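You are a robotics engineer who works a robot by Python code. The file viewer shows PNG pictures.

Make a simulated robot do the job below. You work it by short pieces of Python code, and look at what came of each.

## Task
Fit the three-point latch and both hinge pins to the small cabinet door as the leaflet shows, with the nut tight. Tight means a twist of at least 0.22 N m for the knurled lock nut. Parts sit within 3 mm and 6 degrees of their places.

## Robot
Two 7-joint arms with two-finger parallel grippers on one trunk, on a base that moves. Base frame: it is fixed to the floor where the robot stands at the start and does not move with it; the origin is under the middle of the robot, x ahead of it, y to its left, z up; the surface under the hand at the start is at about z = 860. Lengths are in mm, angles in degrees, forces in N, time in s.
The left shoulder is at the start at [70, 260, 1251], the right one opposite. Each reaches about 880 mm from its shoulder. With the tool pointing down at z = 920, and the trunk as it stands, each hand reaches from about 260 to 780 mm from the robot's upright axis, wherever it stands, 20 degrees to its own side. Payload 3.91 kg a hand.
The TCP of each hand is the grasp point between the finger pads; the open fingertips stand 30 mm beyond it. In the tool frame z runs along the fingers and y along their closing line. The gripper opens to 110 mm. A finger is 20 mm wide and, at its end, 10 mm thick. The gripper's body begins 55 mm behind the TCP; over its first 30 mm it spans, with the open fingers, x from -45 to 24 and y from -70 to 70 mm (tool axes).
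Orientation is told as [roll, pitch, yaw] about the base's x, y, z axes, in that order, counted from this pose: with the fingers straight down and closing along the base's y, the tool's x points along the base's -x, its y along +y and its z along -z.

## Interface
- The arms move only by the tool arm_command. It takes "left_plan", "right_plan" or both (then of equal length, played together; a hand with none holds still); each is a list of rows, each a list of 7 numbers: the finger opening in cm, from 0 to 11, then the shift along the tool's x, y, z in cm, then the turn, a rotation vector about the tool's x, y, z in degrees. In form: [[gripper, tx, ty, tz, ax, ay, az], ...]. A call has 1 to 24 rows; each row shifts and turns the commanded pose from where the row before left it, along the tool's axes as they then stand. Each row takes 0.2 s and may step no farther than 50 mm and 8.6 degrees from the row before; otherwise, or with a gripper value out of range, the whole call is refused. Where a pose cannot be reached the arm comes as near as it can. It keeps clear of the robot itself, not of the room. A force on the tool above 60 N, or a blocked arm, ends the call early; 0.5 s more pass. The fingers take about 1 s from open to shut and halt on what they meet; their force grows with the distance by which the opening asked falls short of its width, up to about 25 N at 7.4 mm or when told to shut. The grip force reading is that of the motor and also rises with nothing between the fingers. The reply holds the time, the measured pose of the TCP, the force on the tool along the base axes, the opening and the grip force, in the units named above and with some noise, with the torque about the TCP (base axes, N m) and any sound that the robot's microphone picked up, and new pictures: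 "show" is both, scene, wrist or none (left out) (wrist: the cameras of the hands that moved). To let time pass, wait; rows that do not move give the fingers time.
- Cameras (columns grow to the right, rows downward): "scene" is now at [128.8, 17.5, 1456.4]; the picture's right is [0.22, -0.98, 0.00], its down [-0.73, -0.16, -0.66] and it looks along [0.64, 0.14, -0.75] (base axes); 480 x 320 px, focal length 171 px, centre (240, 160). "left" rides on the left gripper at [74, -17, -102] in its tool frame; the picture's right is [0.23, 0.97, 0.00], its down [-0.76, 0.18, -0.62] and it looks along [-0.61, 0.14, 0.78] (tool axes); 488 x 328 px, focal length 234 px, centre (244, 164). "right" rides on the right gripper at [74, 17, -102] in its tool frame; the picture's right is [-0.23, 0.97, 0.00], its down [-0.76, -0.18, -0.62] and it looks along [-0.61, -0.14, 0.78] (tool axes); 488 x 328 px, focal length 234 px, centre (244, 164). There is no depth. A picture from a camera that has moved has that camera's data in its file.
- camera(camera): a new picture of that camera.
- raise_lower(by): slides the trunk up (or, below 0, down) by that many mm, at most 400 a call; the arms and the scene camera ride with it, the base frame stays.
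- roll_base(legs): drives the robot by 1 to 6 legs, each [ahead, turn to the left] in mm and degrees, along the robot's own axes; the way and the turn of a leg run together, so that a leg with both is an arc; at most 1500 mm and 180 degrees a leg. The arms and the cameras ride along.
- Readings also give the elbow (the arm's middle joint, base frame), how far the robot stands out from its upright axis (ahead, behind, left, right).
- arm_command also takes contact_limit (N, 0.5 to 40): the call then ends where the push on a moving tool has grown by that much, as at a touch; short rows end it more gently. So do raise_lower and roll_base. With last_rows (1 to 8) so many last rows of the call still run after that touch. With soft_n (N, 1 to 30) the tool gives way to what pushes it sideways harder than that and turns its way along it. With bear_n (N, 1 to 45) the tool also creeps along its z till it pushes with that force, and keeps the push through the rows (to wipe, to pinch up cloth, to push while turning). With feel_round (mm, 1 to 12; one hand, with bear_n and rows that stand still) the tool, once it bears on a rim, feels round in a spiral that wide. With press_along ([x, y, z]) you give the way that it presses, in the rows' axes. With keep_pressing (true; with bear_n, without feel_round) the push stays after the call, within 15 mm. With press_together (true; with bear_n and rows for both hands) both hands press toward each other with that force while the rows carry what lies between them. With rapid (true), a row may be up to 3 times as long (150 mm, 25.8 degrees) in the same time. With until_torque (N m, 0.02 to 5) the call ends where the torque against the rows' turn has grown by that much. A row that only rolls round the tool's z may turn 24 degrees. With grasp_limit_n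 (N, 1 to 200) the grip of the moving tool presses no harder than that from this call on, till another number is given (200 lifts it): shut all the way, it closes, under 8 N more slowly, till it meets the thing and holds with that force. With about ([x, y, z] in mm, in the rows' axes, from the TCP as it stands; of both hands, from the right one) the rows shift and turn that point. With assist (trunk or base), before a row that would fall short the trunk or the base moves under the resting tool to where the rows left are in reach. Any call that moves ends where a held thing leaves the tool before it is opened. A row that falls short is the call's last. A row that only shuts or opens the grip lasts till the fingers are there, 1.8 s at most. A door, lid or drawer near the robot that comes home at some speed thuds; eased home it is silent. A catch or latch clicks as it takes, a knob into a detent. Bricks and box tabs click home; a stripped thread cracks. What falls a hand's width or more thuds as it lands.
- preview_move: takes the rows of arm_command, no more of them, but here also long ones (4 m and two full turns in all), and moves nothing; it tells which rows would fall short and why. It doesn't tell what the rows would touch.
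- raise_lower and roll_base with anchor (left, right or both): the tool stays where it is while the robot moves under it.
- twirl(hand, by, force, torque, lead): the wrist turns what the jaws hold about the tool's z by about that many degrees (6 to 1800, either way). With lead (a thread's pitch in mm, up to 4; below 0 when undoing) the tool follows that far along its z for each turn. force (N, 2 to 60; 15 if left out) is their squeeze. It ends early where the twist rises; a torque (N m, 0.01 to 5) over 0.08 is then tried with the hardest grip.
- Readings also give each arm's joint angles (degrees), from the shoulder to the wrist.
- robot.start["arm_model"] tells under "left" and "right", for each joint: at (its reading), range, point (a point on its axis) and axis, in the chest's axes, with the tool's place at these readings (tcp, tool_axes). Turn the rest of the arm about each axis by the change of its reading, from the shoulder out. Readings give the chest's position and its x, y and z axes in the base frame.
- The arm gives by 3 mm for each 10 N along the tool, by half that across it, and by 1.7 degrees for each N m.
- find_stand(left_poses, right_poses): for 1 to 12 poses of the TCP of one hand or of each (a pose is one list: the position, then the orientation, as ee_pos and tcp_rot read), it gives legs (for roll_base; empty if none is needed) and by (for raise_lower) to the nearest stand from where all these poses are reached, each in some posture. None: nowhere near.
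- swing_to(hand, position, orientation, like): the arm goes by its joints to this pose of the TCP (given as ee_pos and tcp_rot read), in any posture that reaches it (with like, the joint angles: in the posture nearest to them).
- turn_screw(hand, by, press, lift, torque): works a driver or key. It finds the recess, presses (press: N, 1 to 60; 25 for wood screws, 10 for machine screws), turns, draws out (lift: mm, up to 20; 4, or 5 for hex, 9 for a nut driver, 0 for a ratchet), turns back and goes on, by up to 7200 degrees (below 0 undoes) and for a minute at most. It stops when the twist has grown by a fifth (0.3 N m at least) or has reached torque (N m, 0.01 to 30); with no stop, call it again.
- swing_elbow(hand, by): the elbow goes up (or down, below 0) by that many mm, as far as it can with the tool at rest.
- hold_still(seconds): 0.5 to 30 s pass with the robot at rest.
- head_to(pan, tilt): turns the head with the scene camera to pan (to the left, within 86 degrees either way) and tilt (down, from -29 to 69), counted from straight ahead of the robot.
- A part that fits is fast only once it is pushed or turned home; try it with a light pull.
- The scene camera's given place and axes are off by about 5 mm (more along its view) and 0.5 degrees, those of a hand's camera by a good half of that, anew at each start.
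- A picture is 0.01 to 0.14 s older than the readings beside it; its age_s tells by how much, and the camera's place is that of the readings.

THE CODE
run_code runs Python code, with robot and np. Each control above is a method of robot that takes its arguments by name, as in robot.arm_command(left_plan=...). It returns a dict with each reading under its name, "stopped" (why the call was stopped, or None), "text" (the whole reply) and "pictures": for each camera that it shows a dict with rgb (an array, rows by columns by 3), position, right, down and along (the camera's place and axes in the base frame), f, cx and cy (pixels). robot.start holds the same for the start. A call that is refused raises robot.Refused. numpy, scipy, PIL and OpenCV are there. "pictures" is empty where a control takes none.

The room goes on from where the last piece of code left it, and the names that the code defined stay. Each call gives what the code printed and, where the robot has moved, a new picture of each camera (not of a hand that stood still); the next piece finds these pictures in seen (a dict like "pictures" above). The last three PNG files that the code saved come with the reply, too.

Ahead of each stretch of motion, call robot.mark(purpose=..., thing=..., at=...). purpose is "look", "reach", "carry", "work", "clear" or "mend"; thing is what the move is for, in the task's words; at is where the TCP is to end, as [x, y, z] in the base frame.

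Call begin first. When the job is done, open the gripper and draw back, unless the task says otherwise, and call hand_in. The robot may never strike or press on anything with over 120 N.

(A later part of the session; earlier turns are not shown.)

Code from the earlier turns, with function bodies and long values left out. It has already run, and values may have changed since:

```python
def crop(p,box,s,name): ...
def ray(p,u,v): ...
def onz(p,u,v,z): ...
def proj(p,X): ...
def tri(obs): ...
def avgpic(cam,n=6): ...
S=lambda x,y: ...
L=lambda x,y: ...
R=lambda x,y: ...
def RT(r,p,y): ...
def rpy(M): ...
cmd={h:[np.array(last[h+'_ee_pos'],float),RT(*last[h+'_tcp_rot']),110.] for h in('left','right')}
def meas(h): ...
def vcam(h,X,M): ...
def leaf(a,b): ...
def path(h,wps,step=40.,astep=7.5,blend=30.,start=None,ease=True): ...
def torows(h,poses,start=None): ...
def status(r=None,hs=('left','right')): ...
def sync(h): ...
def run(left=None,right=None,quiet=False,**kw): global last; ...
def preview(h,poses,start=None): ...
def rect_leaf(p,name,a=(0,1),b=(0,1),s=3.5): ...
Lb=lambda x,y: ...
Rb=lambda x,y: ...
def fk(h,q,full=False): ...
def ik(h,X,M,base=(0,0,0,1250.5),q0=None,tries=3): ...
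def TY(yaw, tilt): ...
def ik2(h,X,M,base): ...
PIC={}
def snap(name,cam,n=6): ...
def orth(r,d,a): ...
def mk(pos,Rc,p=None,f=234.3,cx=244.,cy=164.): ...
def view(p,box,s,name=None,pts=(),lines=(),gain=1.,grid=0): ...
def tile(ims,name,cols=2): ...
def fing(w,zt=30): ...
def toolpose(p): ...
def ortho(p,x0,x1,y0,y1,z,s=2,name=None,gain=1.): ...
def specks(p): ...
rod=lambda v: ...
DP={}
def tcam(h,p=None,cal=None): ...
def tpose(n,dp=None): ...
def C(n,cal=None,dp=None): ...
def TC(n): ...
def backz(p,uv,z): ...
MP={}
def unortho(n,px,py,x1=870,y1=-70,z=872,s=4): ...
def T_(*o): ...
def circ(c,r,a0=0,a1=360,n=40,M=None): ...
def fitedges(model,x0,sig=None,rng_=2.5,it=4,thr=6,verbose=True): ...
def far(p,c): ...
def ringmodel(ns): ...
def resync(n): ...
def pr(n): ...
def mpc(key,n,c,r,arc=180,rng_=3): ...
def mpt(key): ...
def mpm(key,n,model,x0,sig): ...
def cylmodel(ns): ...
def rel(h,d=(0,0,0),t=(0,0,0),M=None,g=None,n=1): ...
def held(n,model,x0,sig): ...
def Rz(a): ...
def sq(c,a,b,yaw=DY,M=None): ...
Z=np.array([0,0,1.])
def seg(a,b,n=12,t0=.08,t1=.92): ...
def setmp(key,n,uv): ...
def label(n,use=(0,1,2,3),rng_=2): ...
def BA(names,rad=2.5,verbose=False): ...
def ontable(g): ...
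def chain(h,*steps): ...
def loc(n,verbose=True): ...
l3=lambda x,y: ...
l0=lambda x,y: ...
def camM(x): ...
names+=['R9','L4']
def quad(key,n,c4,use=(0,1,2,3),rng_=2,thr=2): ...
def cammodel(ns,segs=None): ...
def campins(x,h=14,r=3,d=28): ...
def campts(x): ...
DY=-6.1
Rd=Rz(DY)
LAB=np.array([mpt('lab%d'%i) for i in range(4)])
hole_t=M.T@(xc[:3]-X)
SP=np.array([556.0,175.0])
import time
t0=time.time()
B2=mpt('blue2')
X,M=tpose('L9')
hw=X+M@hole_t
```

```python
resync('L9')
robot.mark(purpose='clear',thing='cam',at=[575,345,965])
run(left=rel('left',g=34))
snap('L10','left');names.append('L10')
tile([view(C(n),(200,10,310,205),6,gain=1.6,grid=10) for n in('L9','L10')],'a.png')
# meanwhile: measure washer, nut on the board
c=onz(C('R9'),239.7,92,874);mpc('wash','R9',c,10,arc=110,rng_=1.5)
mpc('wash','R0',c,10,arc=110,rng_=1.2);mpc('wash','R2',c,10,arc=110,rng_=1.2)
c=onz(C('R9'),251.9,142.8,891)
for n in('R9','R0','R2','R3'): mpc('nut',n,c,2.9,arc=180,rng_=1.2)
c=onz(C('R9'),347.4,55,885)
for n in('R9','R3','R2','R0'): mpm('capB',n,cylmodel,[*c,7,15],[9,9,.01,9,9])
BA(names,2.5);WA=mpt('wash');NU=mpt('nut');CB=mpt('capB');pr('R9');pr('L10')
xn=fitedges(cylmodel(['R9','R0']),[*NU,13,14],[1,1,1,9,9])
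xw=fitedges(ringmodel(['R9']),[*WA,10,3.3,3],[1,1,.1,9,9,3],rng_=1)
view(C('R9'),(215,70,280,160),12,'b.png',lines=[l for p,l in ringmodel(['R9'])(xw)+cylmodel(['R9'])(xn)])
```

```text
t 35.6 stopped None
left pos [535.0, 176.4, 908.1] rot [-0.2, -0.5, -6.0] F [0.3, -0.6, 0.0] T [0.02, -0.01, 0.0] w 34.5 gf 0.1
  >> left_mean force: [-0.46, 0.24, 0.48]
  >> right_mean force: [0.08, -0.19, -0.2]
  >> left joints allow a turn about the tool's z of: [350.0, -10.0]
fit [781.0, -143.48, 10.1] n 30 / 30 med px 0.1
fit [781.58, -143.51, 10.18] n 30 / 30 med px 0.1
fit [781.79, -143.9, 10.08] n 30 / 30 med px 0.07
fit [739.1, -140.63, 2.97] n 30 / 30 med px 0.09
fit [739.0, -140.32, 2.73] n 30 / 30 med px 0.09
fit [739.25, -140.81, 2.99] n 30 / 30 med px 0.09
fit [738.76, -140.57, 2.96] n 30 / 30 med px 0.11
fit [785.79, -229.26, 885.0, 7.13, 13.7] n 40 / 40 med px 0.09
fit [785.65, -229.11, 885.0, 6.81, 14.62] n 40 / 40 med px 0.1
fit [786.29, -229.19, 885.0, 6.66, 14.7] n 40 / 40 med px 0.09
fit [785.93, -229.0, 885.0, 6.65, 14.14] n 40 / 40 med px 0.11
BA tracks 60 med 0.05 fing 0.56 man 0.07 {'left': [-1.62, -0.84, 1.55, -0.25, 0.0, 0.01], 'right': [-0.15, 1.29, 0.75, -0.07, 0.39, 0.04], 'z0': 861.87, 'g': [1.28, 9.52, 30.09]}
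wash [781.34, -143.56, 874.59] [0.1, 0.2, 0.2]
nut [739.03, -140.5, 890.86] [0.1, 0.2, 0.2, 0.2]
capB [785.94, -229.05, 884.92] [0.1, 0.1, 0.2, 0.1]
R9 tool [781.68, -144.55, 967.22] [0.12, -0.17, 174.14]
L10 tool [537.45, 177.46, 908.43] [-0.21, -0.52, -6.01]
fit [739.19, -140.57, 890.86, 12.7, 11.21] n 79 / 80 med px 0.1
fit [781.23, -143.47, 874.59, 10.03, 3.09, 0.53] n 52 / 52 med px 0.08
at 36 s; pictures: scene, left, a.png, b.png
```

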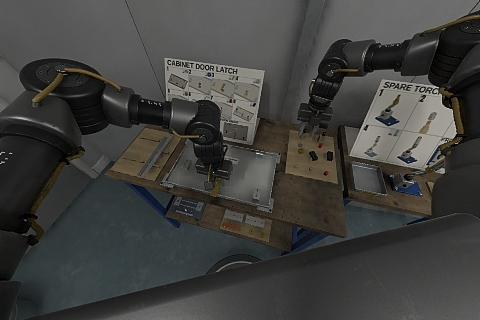

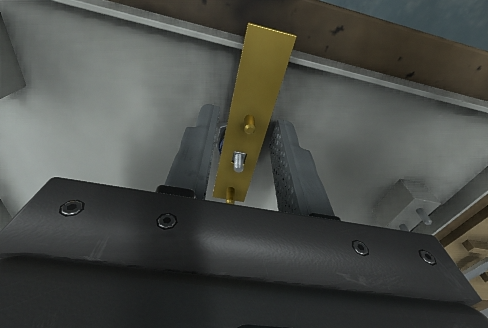

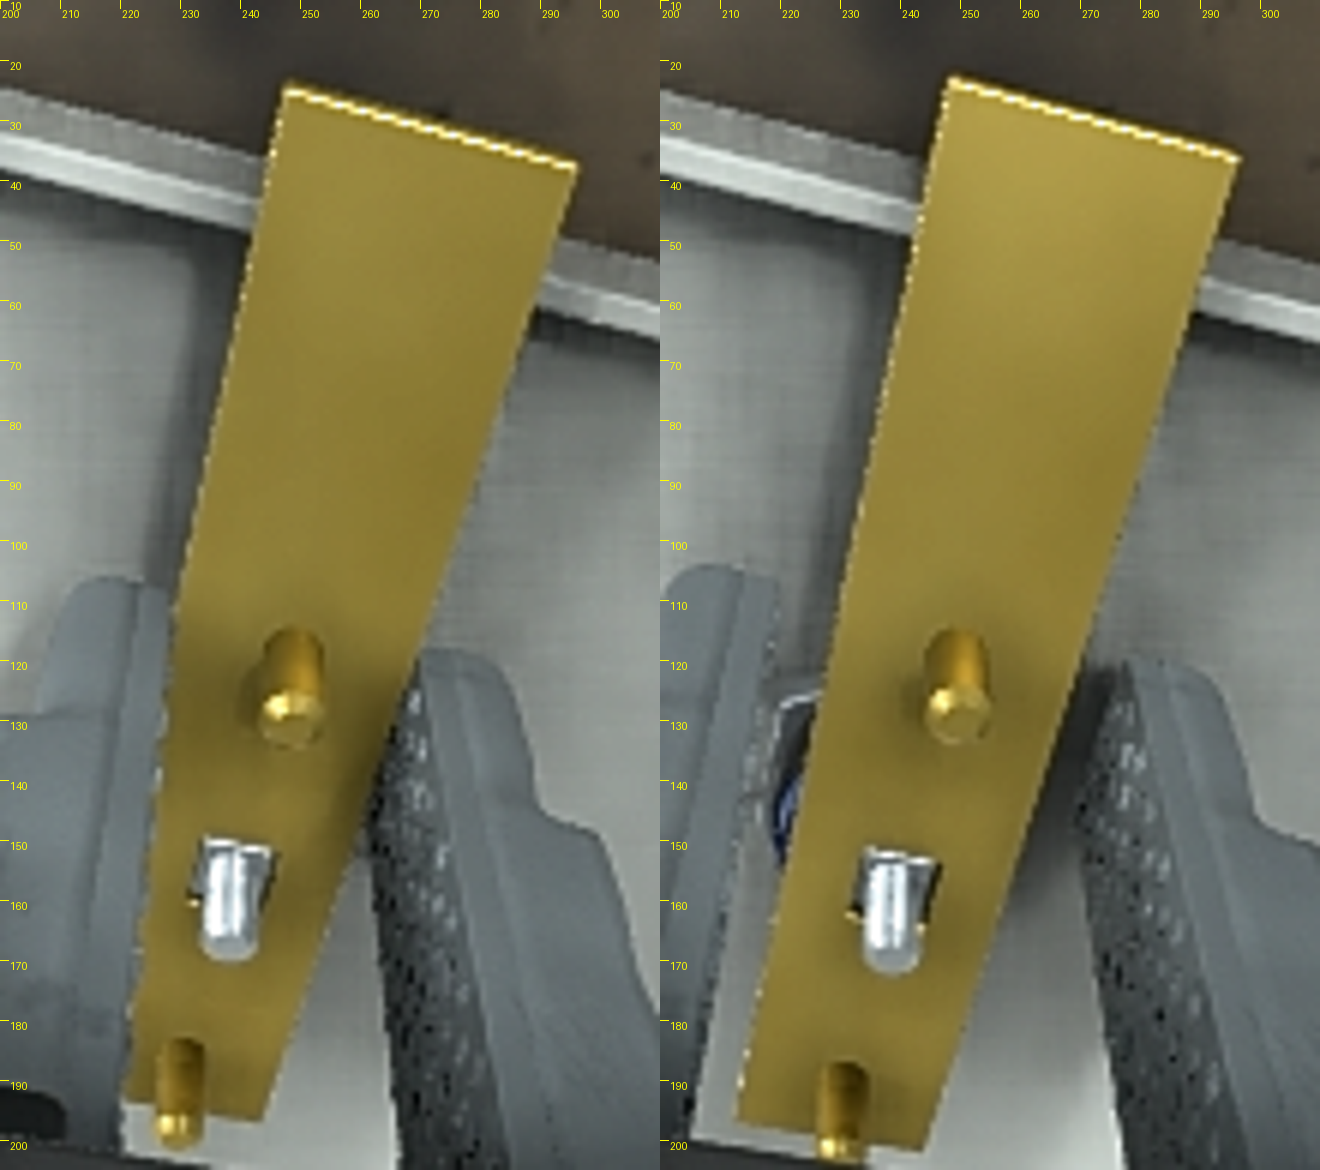

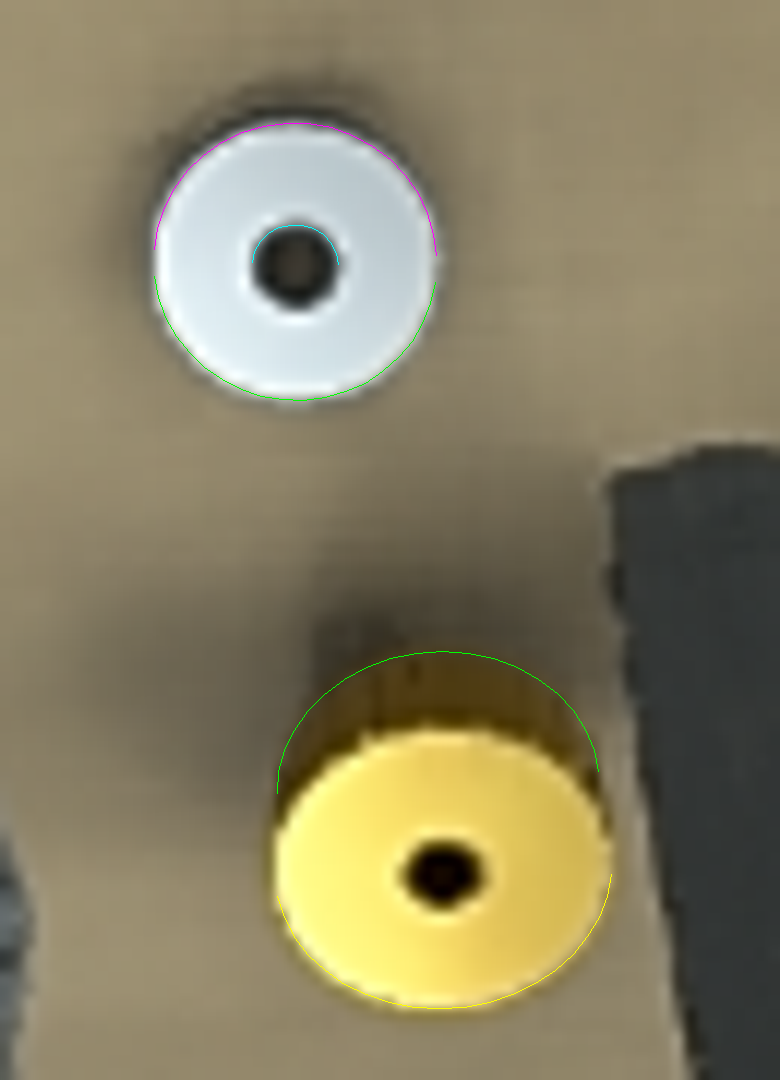

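```python
resync('L10');resync('R9')
robot.mark(purpose='reach',thing='washer',at=[781.3,-143.5,901])
run(left=path('left',[(cmd['left'][0]+[0,0,55],None),([572,350,955],TY(-96,-30),60)]),
    right=path('right',[([781.3,-143.5,930],TY(174,0),30),([781.3,-143.5,909],None)],step=12))
snap('L11','left');snap('R10','right');names+=['L11','R10']
mpc('wash','R10',WA,10,arc=110,rng_=3);mpc('nut','R10',NU,3,rng_=3);mpm('capB','R10',cylmodel,[*CB,7,15],[9,9,.01,9,9])
BA(names,3);pr('R10');pr('L11');WA=mpt('wash');NU=mpt('nut')
view(C('R10'),(180,70,300,200),8,'a.png',grid=10)
view(C('L11'),(180,20,400,200),7,'b.png',grid=10,gain=1.3,lines=[np.r_[LAB,LAB[:1]]])
```

```text
t 39.3 stopped None
left pos [571.5, 351.3, 956.6] rot [0.1, -29.7, -96.3] F [0.1, 0.2, -0.8] T [0.01, 0.01, 0.01] w 58.3 gf 0.0
right pos [781.9, -144.0, 907.3] rot [0.1, -0.2, 174.1] F [0.1, -0.5, -0.7] T [0.0, 0.0, 0.0] w 31.1 gf 0.0
  >> left joints allow a turn about the tool's z of: [220.0, -140.0]
  >> right joints allow a turn about the tool's z of: [200.0, -160.0]
fit [780.02, -143.16, 10.24] n 30 / 30 med px 0.11
fit [737.72, -140.32, 3.05] n 30 / 30 med px 0.17
fit [784.45, -229.38, 884.92, 7.1, 14.38] n 40 / 40 med px 0.1
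BA tracks 65 med 0.05 fing 0.57 man 0.07 {'left': [-1.82, -0.76, 2.12, -0.24, -0.01, 0.03], 'right': [-0.26, 1.31, 1.36, -0.07, 0.37, 0.06], 'z0': 861.21, 'g': [1.19, 9.5, 30.4]}
R10 tool [782.03, -143.44, 909.7] [0.07, -0.13, 174.1]
L11 tool [571.45, 349.75, 956.58] [0.14, -29.77, -96.29]
wash [781.27, -143.5, 874.07] [0.1, 0.2, 0.2, 0.1]
nut [739.02, -140.47, 890.22] [0.0, 0.2, 0.2, 0.1, 0.1]
at 39 s; pictures: scene, right, left, a.png, b.png
```

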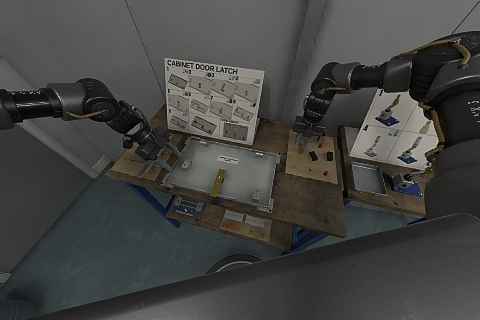

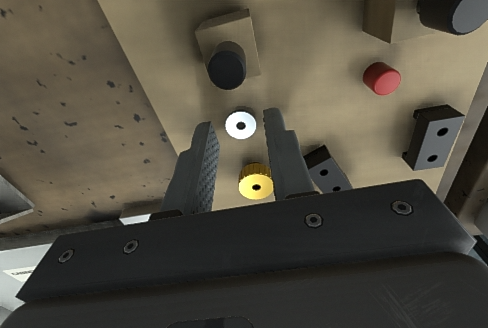

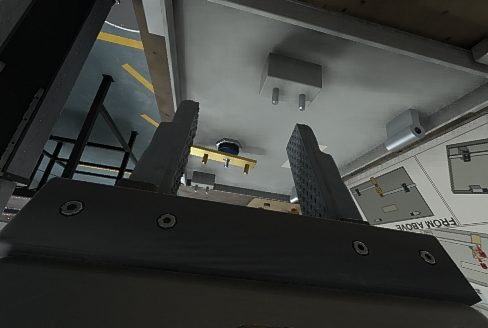

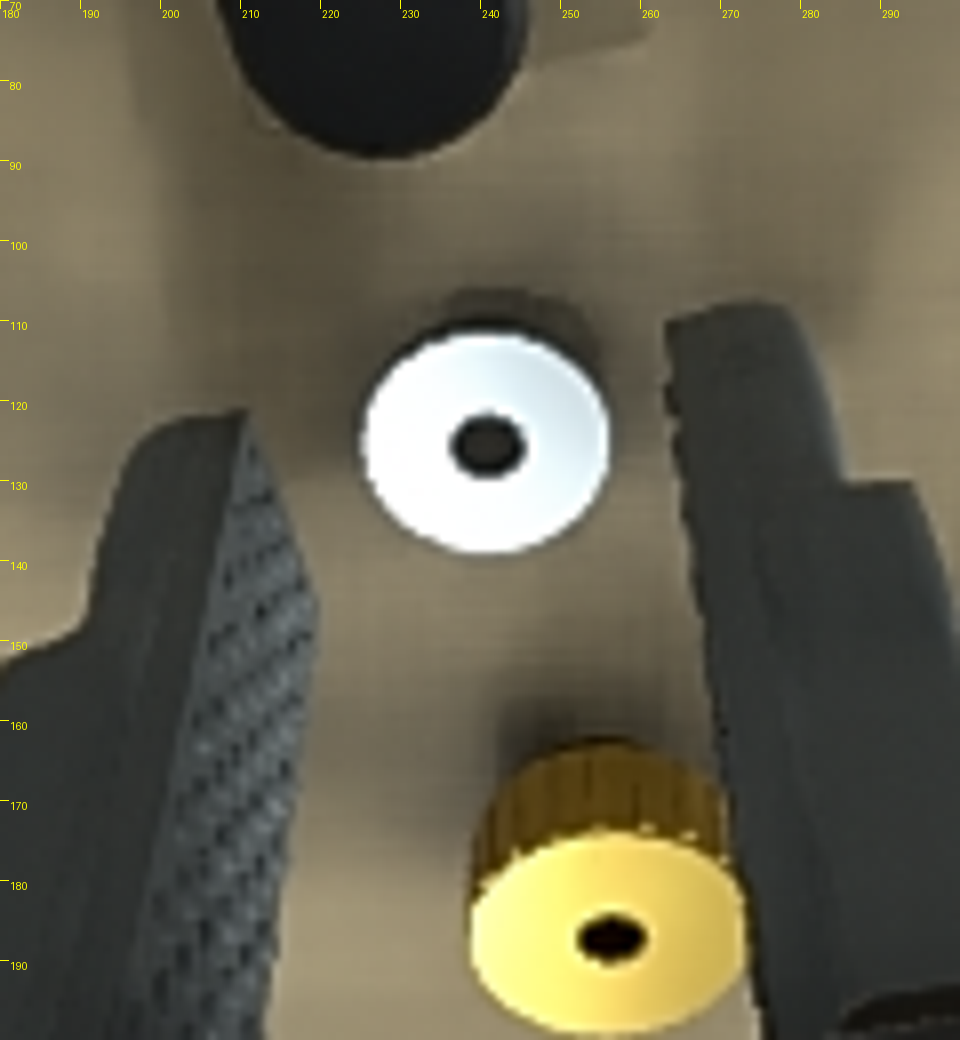

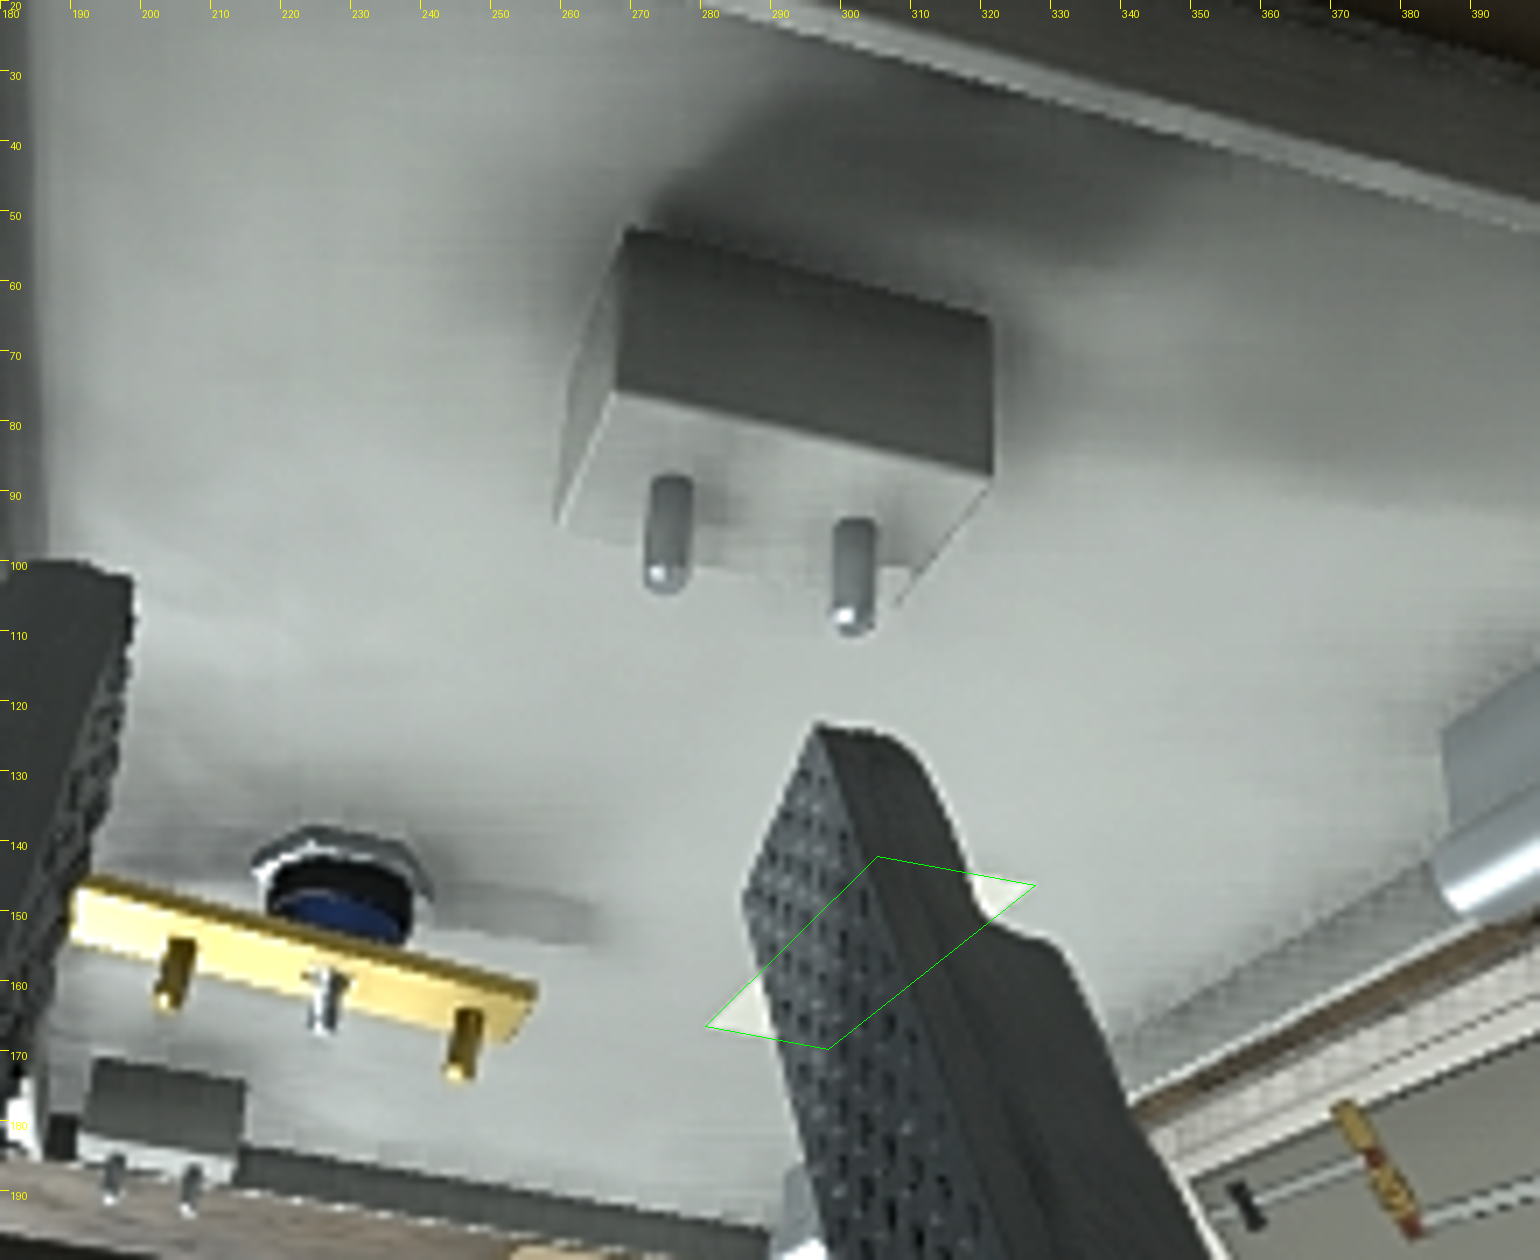

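```python
setmp('lab0','L11',(180+1036/7,20+884/7));setmp('lab2','L11',(180+707/7,20+1026/7))
BA(names,2.5);pr('L11');pr('R10');H=mpt('house');B2=mpt('blue2');WA=mpt('wash');LAB=np.array([T_(*MP['lab%d'%i])[0] for i in range(4)])
def camlines(x):
    P=campts(x);return [P[[0,1,3,2,0]]]+campins(x,12.8)
xx=np.array([555.6,174.9,B2[2]+5,DY,0,0,74,36.3,24,8.85,27.9,12.8]);x2=xx.copy();x2[4]=-4;x2[2]+=.9
tile([view(C('L11'),(185,130,265,185),16,lines=camlines(x)) for x in(xx,x2)],'b.png',1)
resync('R10')
tg=np.r_[WA[:2],WA[2]-3.6+30]
robot.mark(purpose='reach',thing='washer',at=tg.tolist())
run(right=rel('right',d=tg-cmd['right'][0],n=4),contact_limit=3)
run(right=rel('right',g=0),grasp_limit_n=15)
snap('R11','right');names.append('R11');pr('R11')
view(C('R11'),(195,90,295,170),10,'a.png',grid=10)
```

```text
BA tracks 65 med 0.04 fing 0.57 man 0.07 {'left': [-1.89, -0.71, 2.13, -0.21, -0.02, 0.03], 'right': [-0.28, 1.3, 1.43, -0.07, 0.38, 0.05], 'z0': 861.14, 'g': [1.18, 9.5, 30.43]}
L11 tool [571.41, 349.6, 956.41] [0.13, -29.75, -96.3]
R10 tool [782.04, -143.45, 909.69] [0.06, -0.13, 174.1]
house [556.16, 174.86, 876.02] [0.1, 0.1]
blue2 [555.5, 174.96, 882.44] [0.1, 0.1]
wash [781.26, -143.5, 874.0] [0.1, 0.2, 0.2, 0.1]
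t 40.5 stopped None
right pos [781.6, -143.7, 897.9] rot [0.1, -0.1, 174.1] F [0.5, -0.6, 0.9] T [0.03, -0.01, 0.01] w 30.9 gf 0.1
  >> right joints allow a turn about the tool's z of: [200.0, -160.0]
t 41.4 stopped None
right pos [781.5, -143.5, 897.9] rot [0.1, 0.1, 174.1] F [0.2, -0.9, 1.0] T [0.0, -0.02, 0.0] w 17.8 gf 14.4
  >> left_mean force: [0.51, 0.08, -0.07]
  >> right_mean force: [0.15, -0.05, 0.59]
  >> right joints allow a turn about the tool's z of: [200.0, -160.0]
R11 tool [780.98, -142.77, 900.01] [0.12, -0.04, 174.11]
at 41 s; pictures: scene, right, b.png, a.png
```

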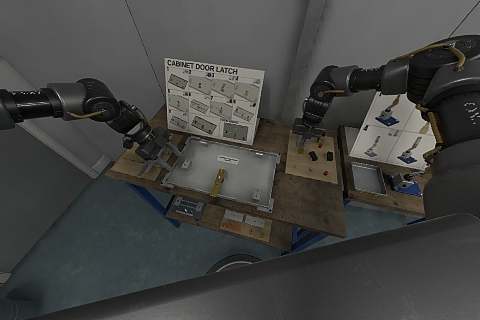

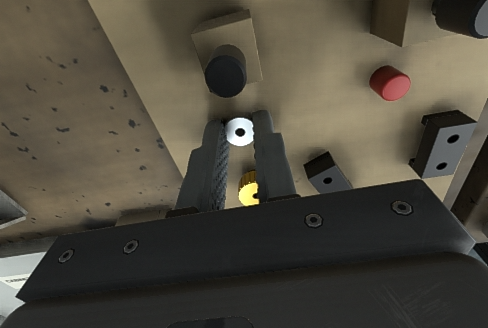

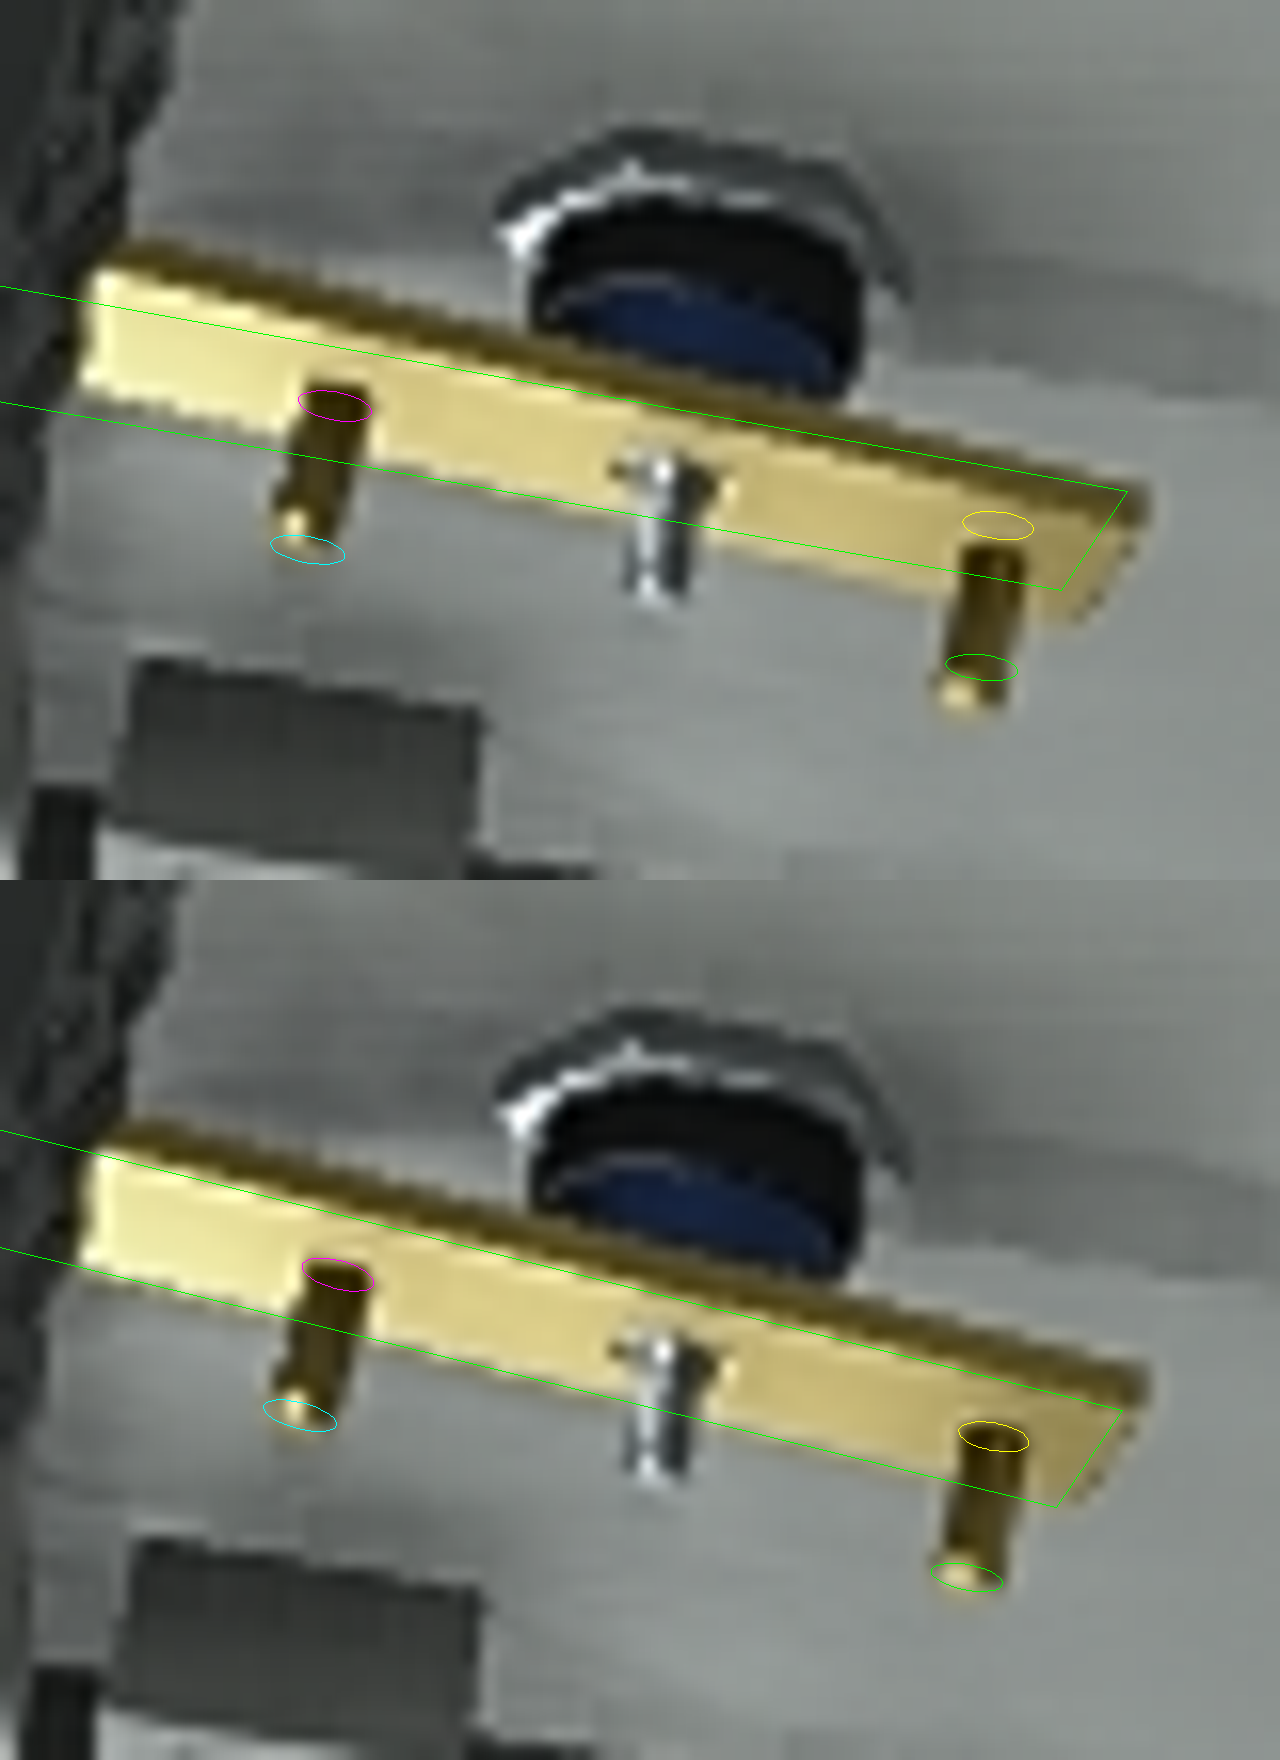

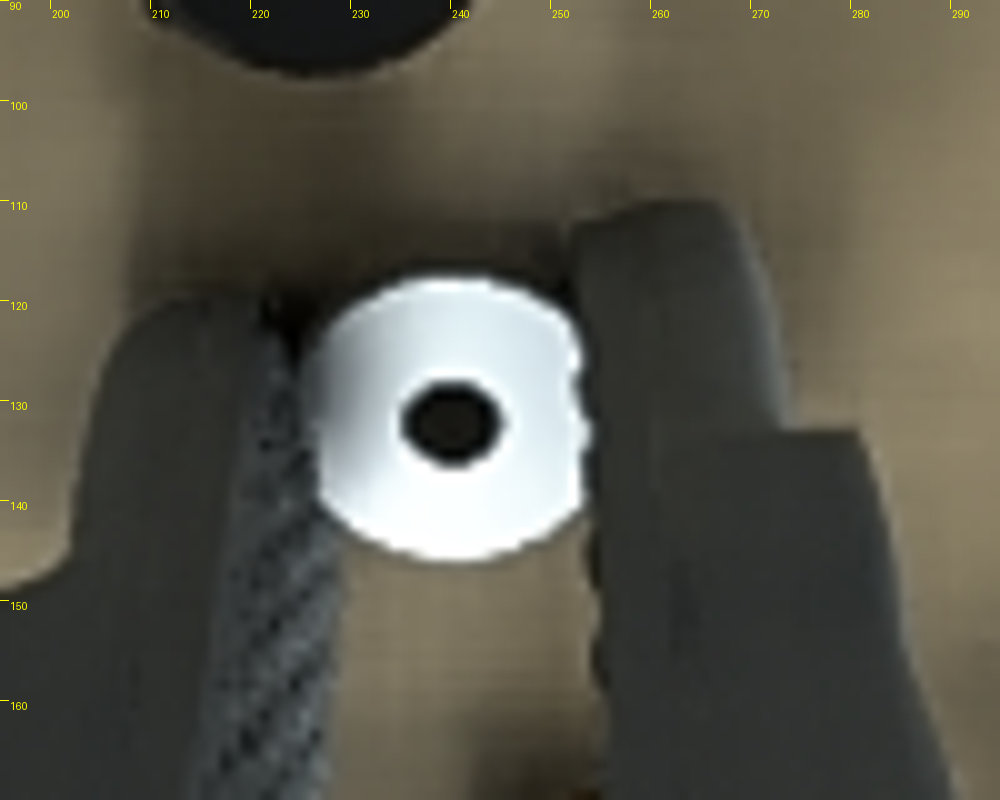

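```python
mpm('capB','R11',cylmodel,[*CB,7,15],[9,9,.01,9,9])
robot.mark(purpose='carry',thing='washer',at=[556,175,962])
run(right=path('right',[(cmd['right'][0]+[0,0,75],None),([575,140,980],TY(174,0)),([556,175,962],None)]))
snap('R12','right');snap('L12','left');names+=['R12'];BA(names,2.5);pr('R11');pr('R12')
view(C('R12'),(150,0,350,190),7,'a.png',grid=10,lines=[np.r_[LAB,LAB[:1]],circ([556,175,898],3)])
```

```text
fit [785.97, -227.9, 884.92, 7.0, 13.99] n 40 / 40 med px 0.11
t 44.8 stopped None
right pos [559.8, 176.0, 961.1] rot [0.0, 0.2, 174.1] F [0.2, 0.2, 0.4] T [0.0, 0.01, 0.0] w 17.8 gf 14.0
  >> right joints allow a turn about the tool's z of: [140.0, -220.0]
BA tracks 70 med 0.04 fing 0.57 man 0.07 {'left': [-1.75, -0.77, 2.02, -0.21, -0.01, 0.01], 'right': [-0.05, 1.35, 1.28, -0.09, 0.37, 0.05], 'z0': 861.26, 'g': [1.26, 9.52, 30.55]}
R11 tool [781.22, -143.27, 900.62] [0.09, -0.05, 174.09]
R12 tool [559.97, 175.33, 962.15] [-0.01, 0.09, 174.05]
at 45 s; pictures: scene, right, a.png
```

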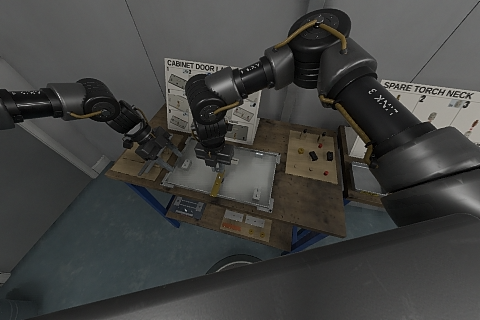

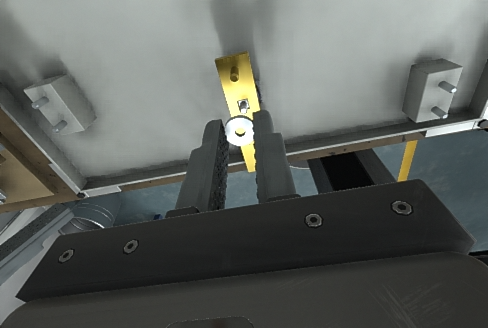

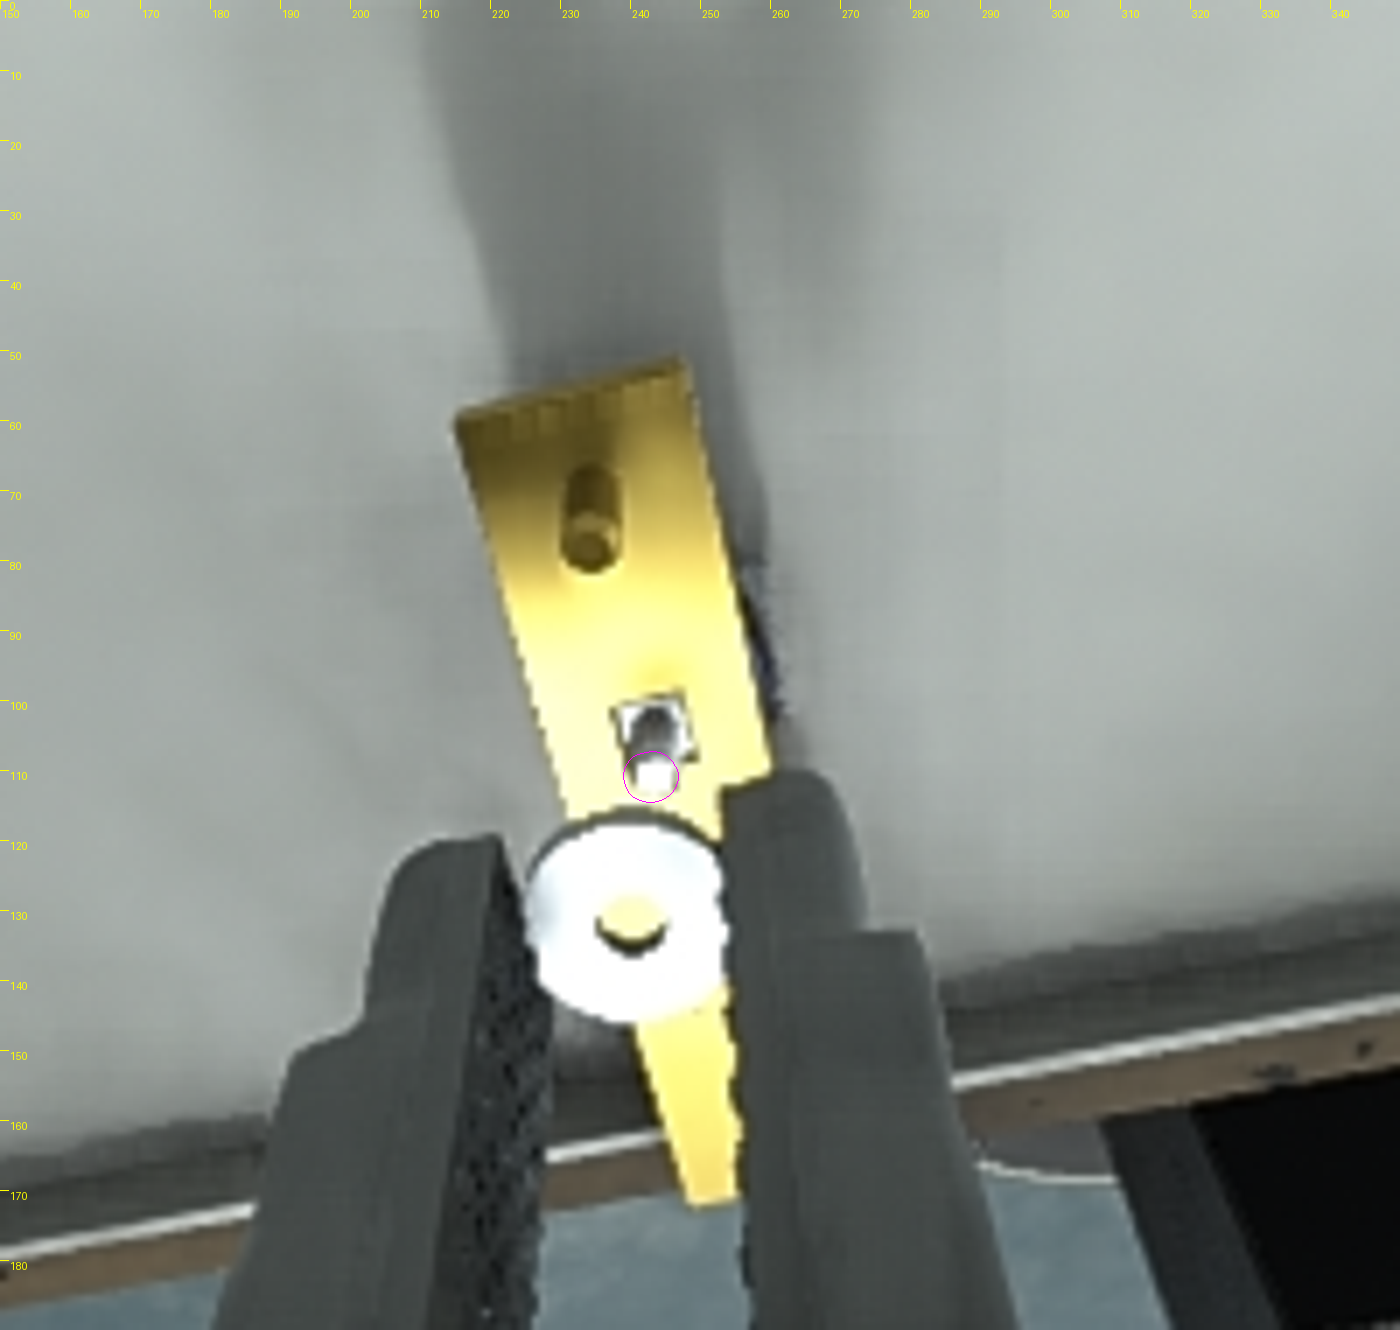

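```python
def topmodel(ns):
    def m(x):
        o=[]
        for n in ns:
            p=C(n);a=far(p,x)
            o+=[(p,circ(x[:3],x[3],a-45,a+45,14)),(p,circ(x[:3],x[3],a+135,a+225,14)),(p,circ(x[:3],x[4],0,360,20))]
        return o
    return m
x=held('R11',topmodel,[0,0,-26.5,10,3.3],[9,9,.3,1,1]);wo=x[:3]
print(onz(C('R12'),150+655/7,729/7,887.5),onz(C('R12'),150+654/7,777/7,897.8),T_(('R12',150+654/7,777/7),('L11',185+656/16,130+597/16)))
resync('R12')
tg=np.array([556,174.7,898+3+3.5])-Rz(174)@wo
robot.mark(purpose='carry',thing='washer',at=tg.tolist())
run(right=path('right',[(tg+[0,0,10],TY(174,0)),(tg,None)],step=14))
snap('R13','right');snap('L13','left');names+=['R13'];BA(names,2.5);pr('R13');print(tg)
def same(n,ref): PIC[n]['tp']=tpose(ref)
same('L13','L11')
tile([view(C('R13'),(205,65,280,160),11,grid=10),view(C('L13'),(195,135,260,195),13,grid=10,gain=1.3,lines=[[(556,174.8,890),(556,174.8,920)]])],'a.png')
tile([view(C('R12'),(10,60,110,150),8,grid=10),view(C('R12'),(388,45,488,135),8,grid=10)],'b.png')
```

```text
fit [0.02, -0.17, -26.5, 10.21, 3.11] n 48 / 48 med px 0.11
[556.7 174.3 887.5] [555.8 174.7 897.8] (array([556.1, 174.5, 899. ]), [0.3, 0.3])
t 45.9 stopped None
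right pos [554.4, 174.9, 928.6] rot [0.0, 0.2, 174.1] F [0.7, -0.6, 0.2] T [0.01, 0.0, 0.01] w 17.8 gf 14.1
  >> right joints allow a turn about the tool's z of: [140.0, -220.0]
BA tracks 71 med 0.04 fing 0.56 man 0.07 {'left': [-1.77, -0.76, 2.05, -0.21, -0.01, 0.01], 'right': [-0.06, 1.35, 1.28, -0.09, 0.37, 0.05], 'z0': 861.23, 'g': [1.26, 9.52, 30.53]}
R13 tool [553.06, 174.6, 930.26] [0.05, 0.02, 173.98]
[556.  174.5 931. ]
at 46 s; pictures: scene, right, a.png, b.png
```

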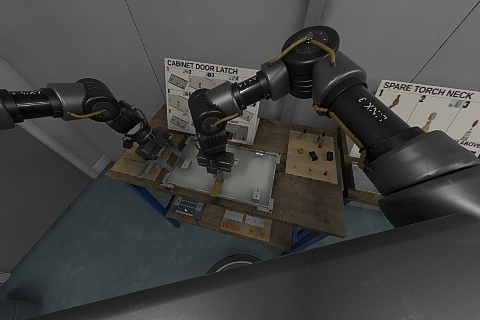

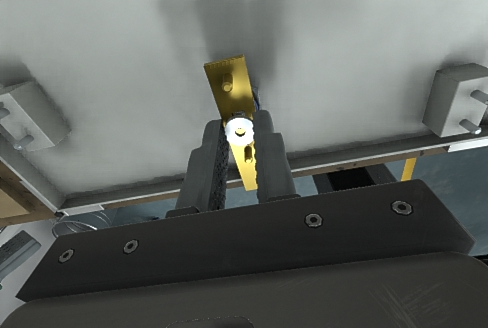

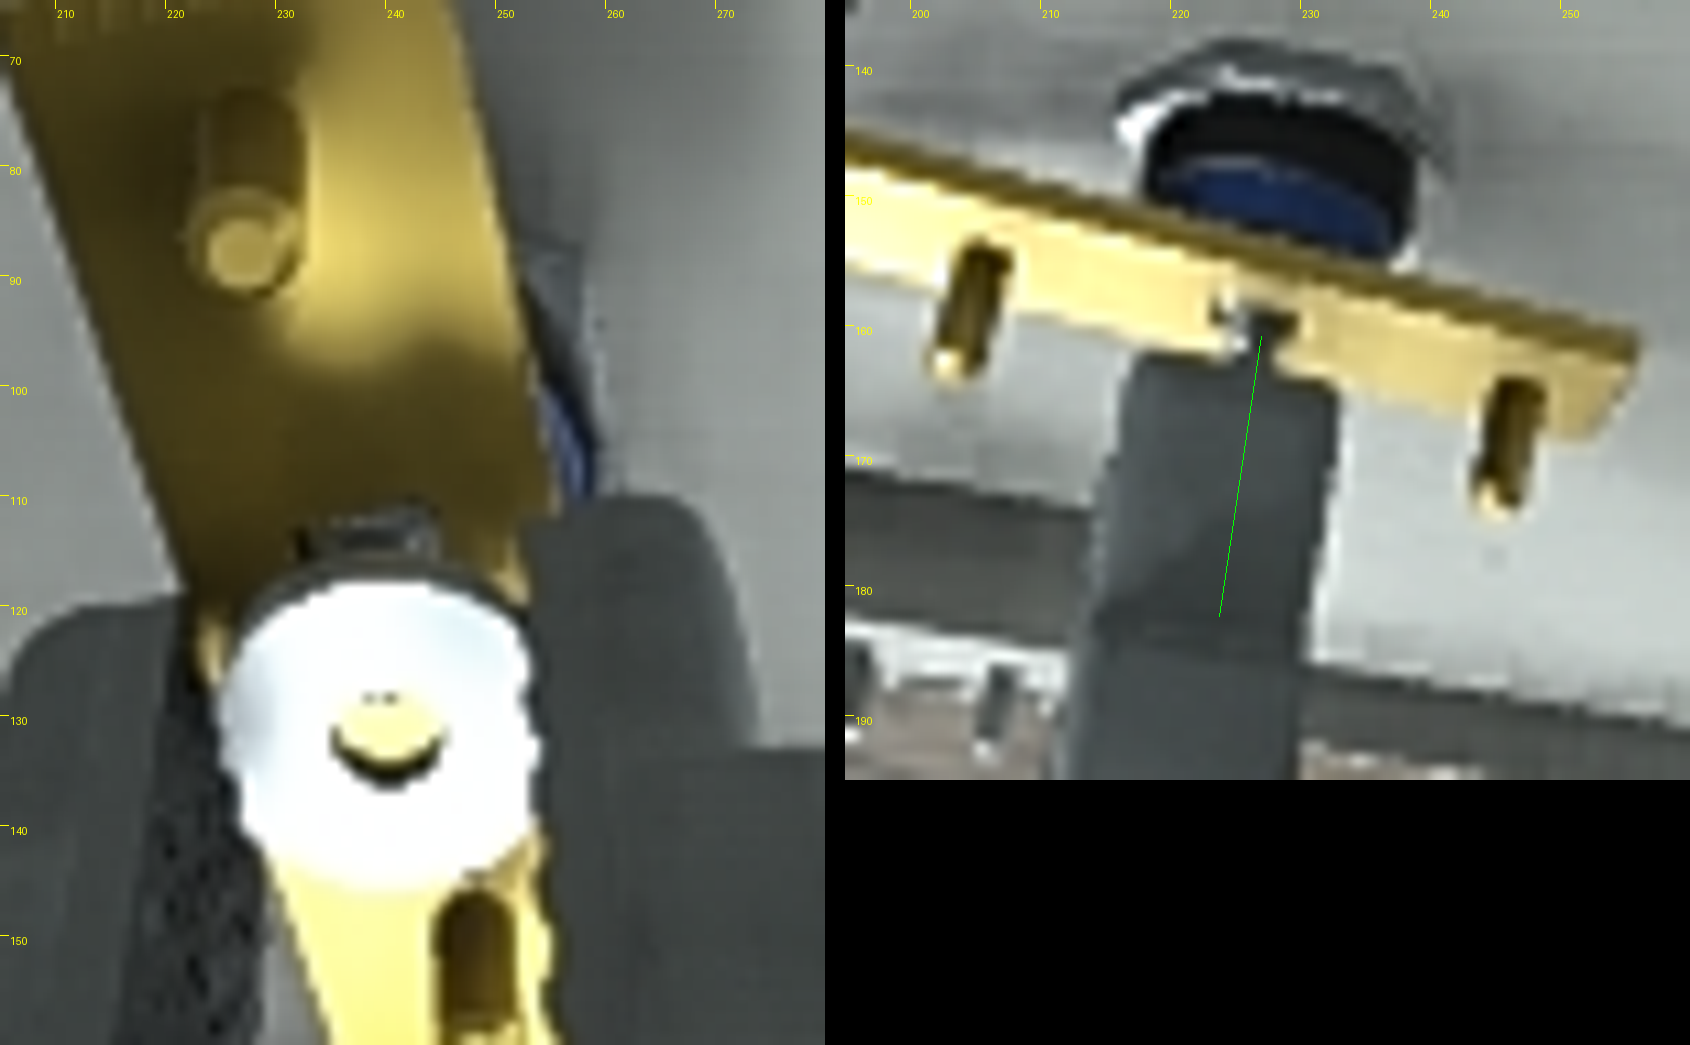

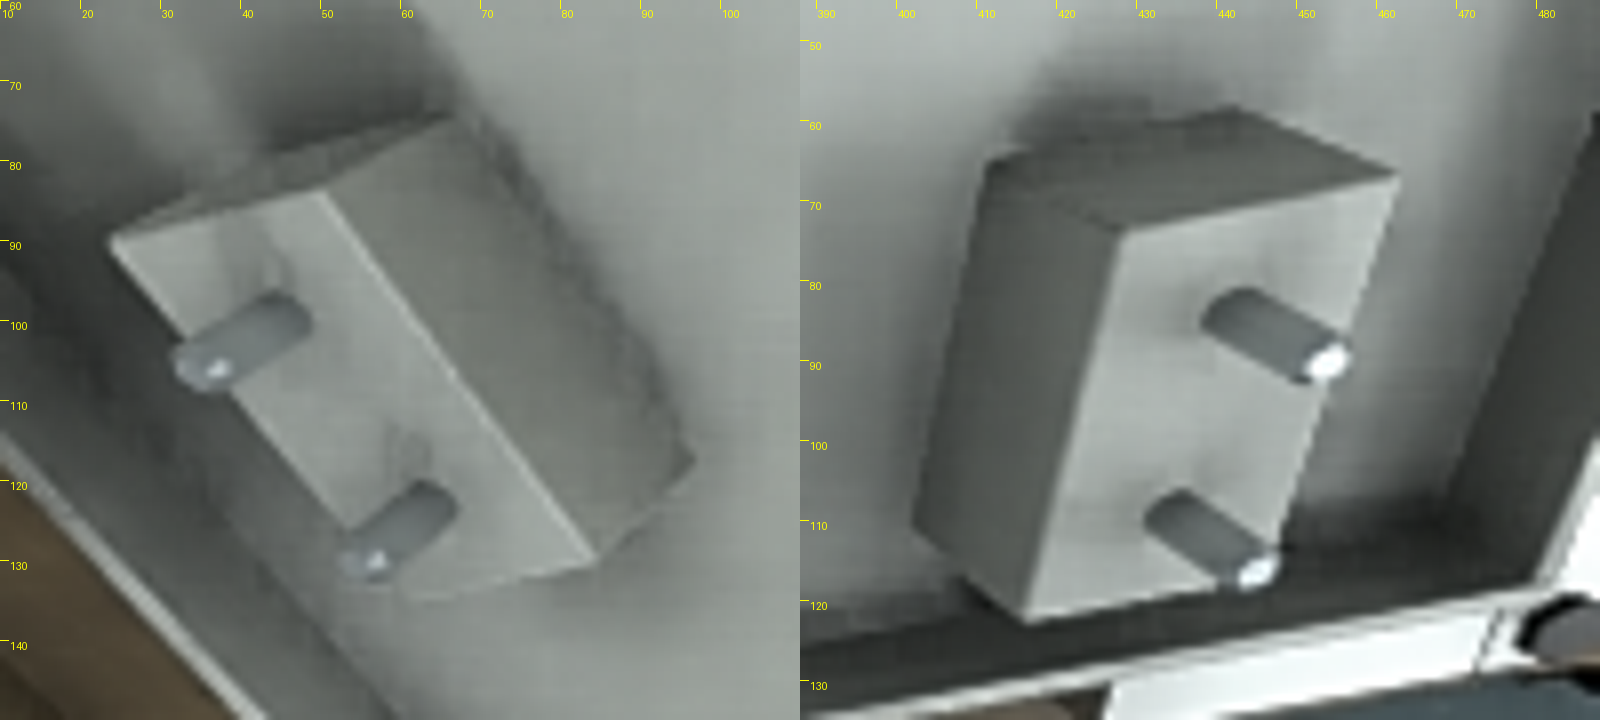

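```python
def pinsil(p,c,r,h0,h1,n=6,M=np.eye(3)):
    ax=M[:,2];v=np.array(c)-p['position'];t=np.cross(ax,v);t/=np.linalg.norm(t)
    return [(p,seg(c+s*r*t+h0*ax,c+s*r*t+h1*ax,n,0,1)) for s in(-1,1)]
def inview(p,l):
    uv=proj(p,l);return (uv[:,0]>3).all() and (uv[:,0]<485).all() and (uv[:,1]>3).all() and (uv[:,1]<(172+uv[:,0]*.133 if p['cam']=='left' else 238-uv[:,0]*.145)).all()
def blocklines(p,b,pins=True):
    c=b[:3];M=Rz(b[3]);P=sq(c,b[4],b[5],M=M);o=[];loc_=M.T@(p['position']-c)
    vis=[loc_[0]>b[4]/2,loc_[1]<-b[5]/2,loc_[0]<-b[4]/2,loc_[1]>b[5]/2]
    for i in range(4):
        o+=[(p,seg(P[i],P[i+1],7,.08,.46)),(p,seg(P[i],P[i+1],7,.54,.92))]
        if vis[i]!=vis[i-1]:o.append((p,seg(P[i],P[i]-20*Z,8)))
    if pins:
        for s in(-1,1):
            q=c+M@[s*b[6],0,0];a=far(p,q);o+=pinsil(p,q,b[7],1.5,9)+[(p,circ(q,b[7],a+110,a+250,6))]
    return o
def sel(fn,ns,x0):
    keep={n:[inview(p,l) for p,l in fn(C(n),np.array(x0,float))] for n in ns};cs={n:C(n) for n in ns}
    return lambda x:[pl for n in ns for pl,k in zip(fn(cs[n],x),keep[n]) if k]
S3=np.array([556,174.7,887.5])
BL=np.r_[S3+Rd@[28,150,0],DY,44,24,11,2.5];BR=np.r_[S3+Rd@[-28,-150,0],DY,44,24,11,2.5]
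BL=fitedges(sel(blocklines,['R12','L11','L6','L7'],BL),BL,[3,3,3,1,3,3,1,1],rng_=3,thr=4)
BR=fitedges(sel(blocklines,['R12','L11','L7'],BR),BR,[3,3,3,1,3,3,1,1],rng_=3,thr=4)
tile([view(C('R12'),(10,60,110,150),8,lines=[l for p,l in blocklines(C('R12'),BL)]),view(C('R12'),(388,45,488,135),8,lines=[l for p,l in blocklines(C('R12'),BR)]),view(C('L11'),(240,35,340,125),8,lines=[l for p,l in blocklines(C('L11'),BL)]),view(C('L11'),(178,158,228,203),16,lines=[l for p,l in blocklines(C('L11'),BR)])],'a.png')
print((BL+BR)/2,Rd.T@(BL-BR)[:3])
```

```text
fit [599.97, 321.03, 886.58, -6.24, 41.93, 23.53, 10.6, 2.27] n 358 / 384 med px 0.29
fit [512.38, 28.11, 887.36, -6.04, 41.57, 23.53, 10.54, 2.45] n 217 / 224 med px 0.19
[556.2 174.6 887.   -6.1  41.7  23.5  10.6   2.4] [ 56.  300.6  -0.8]
at 46 s; pictures: a.png
```

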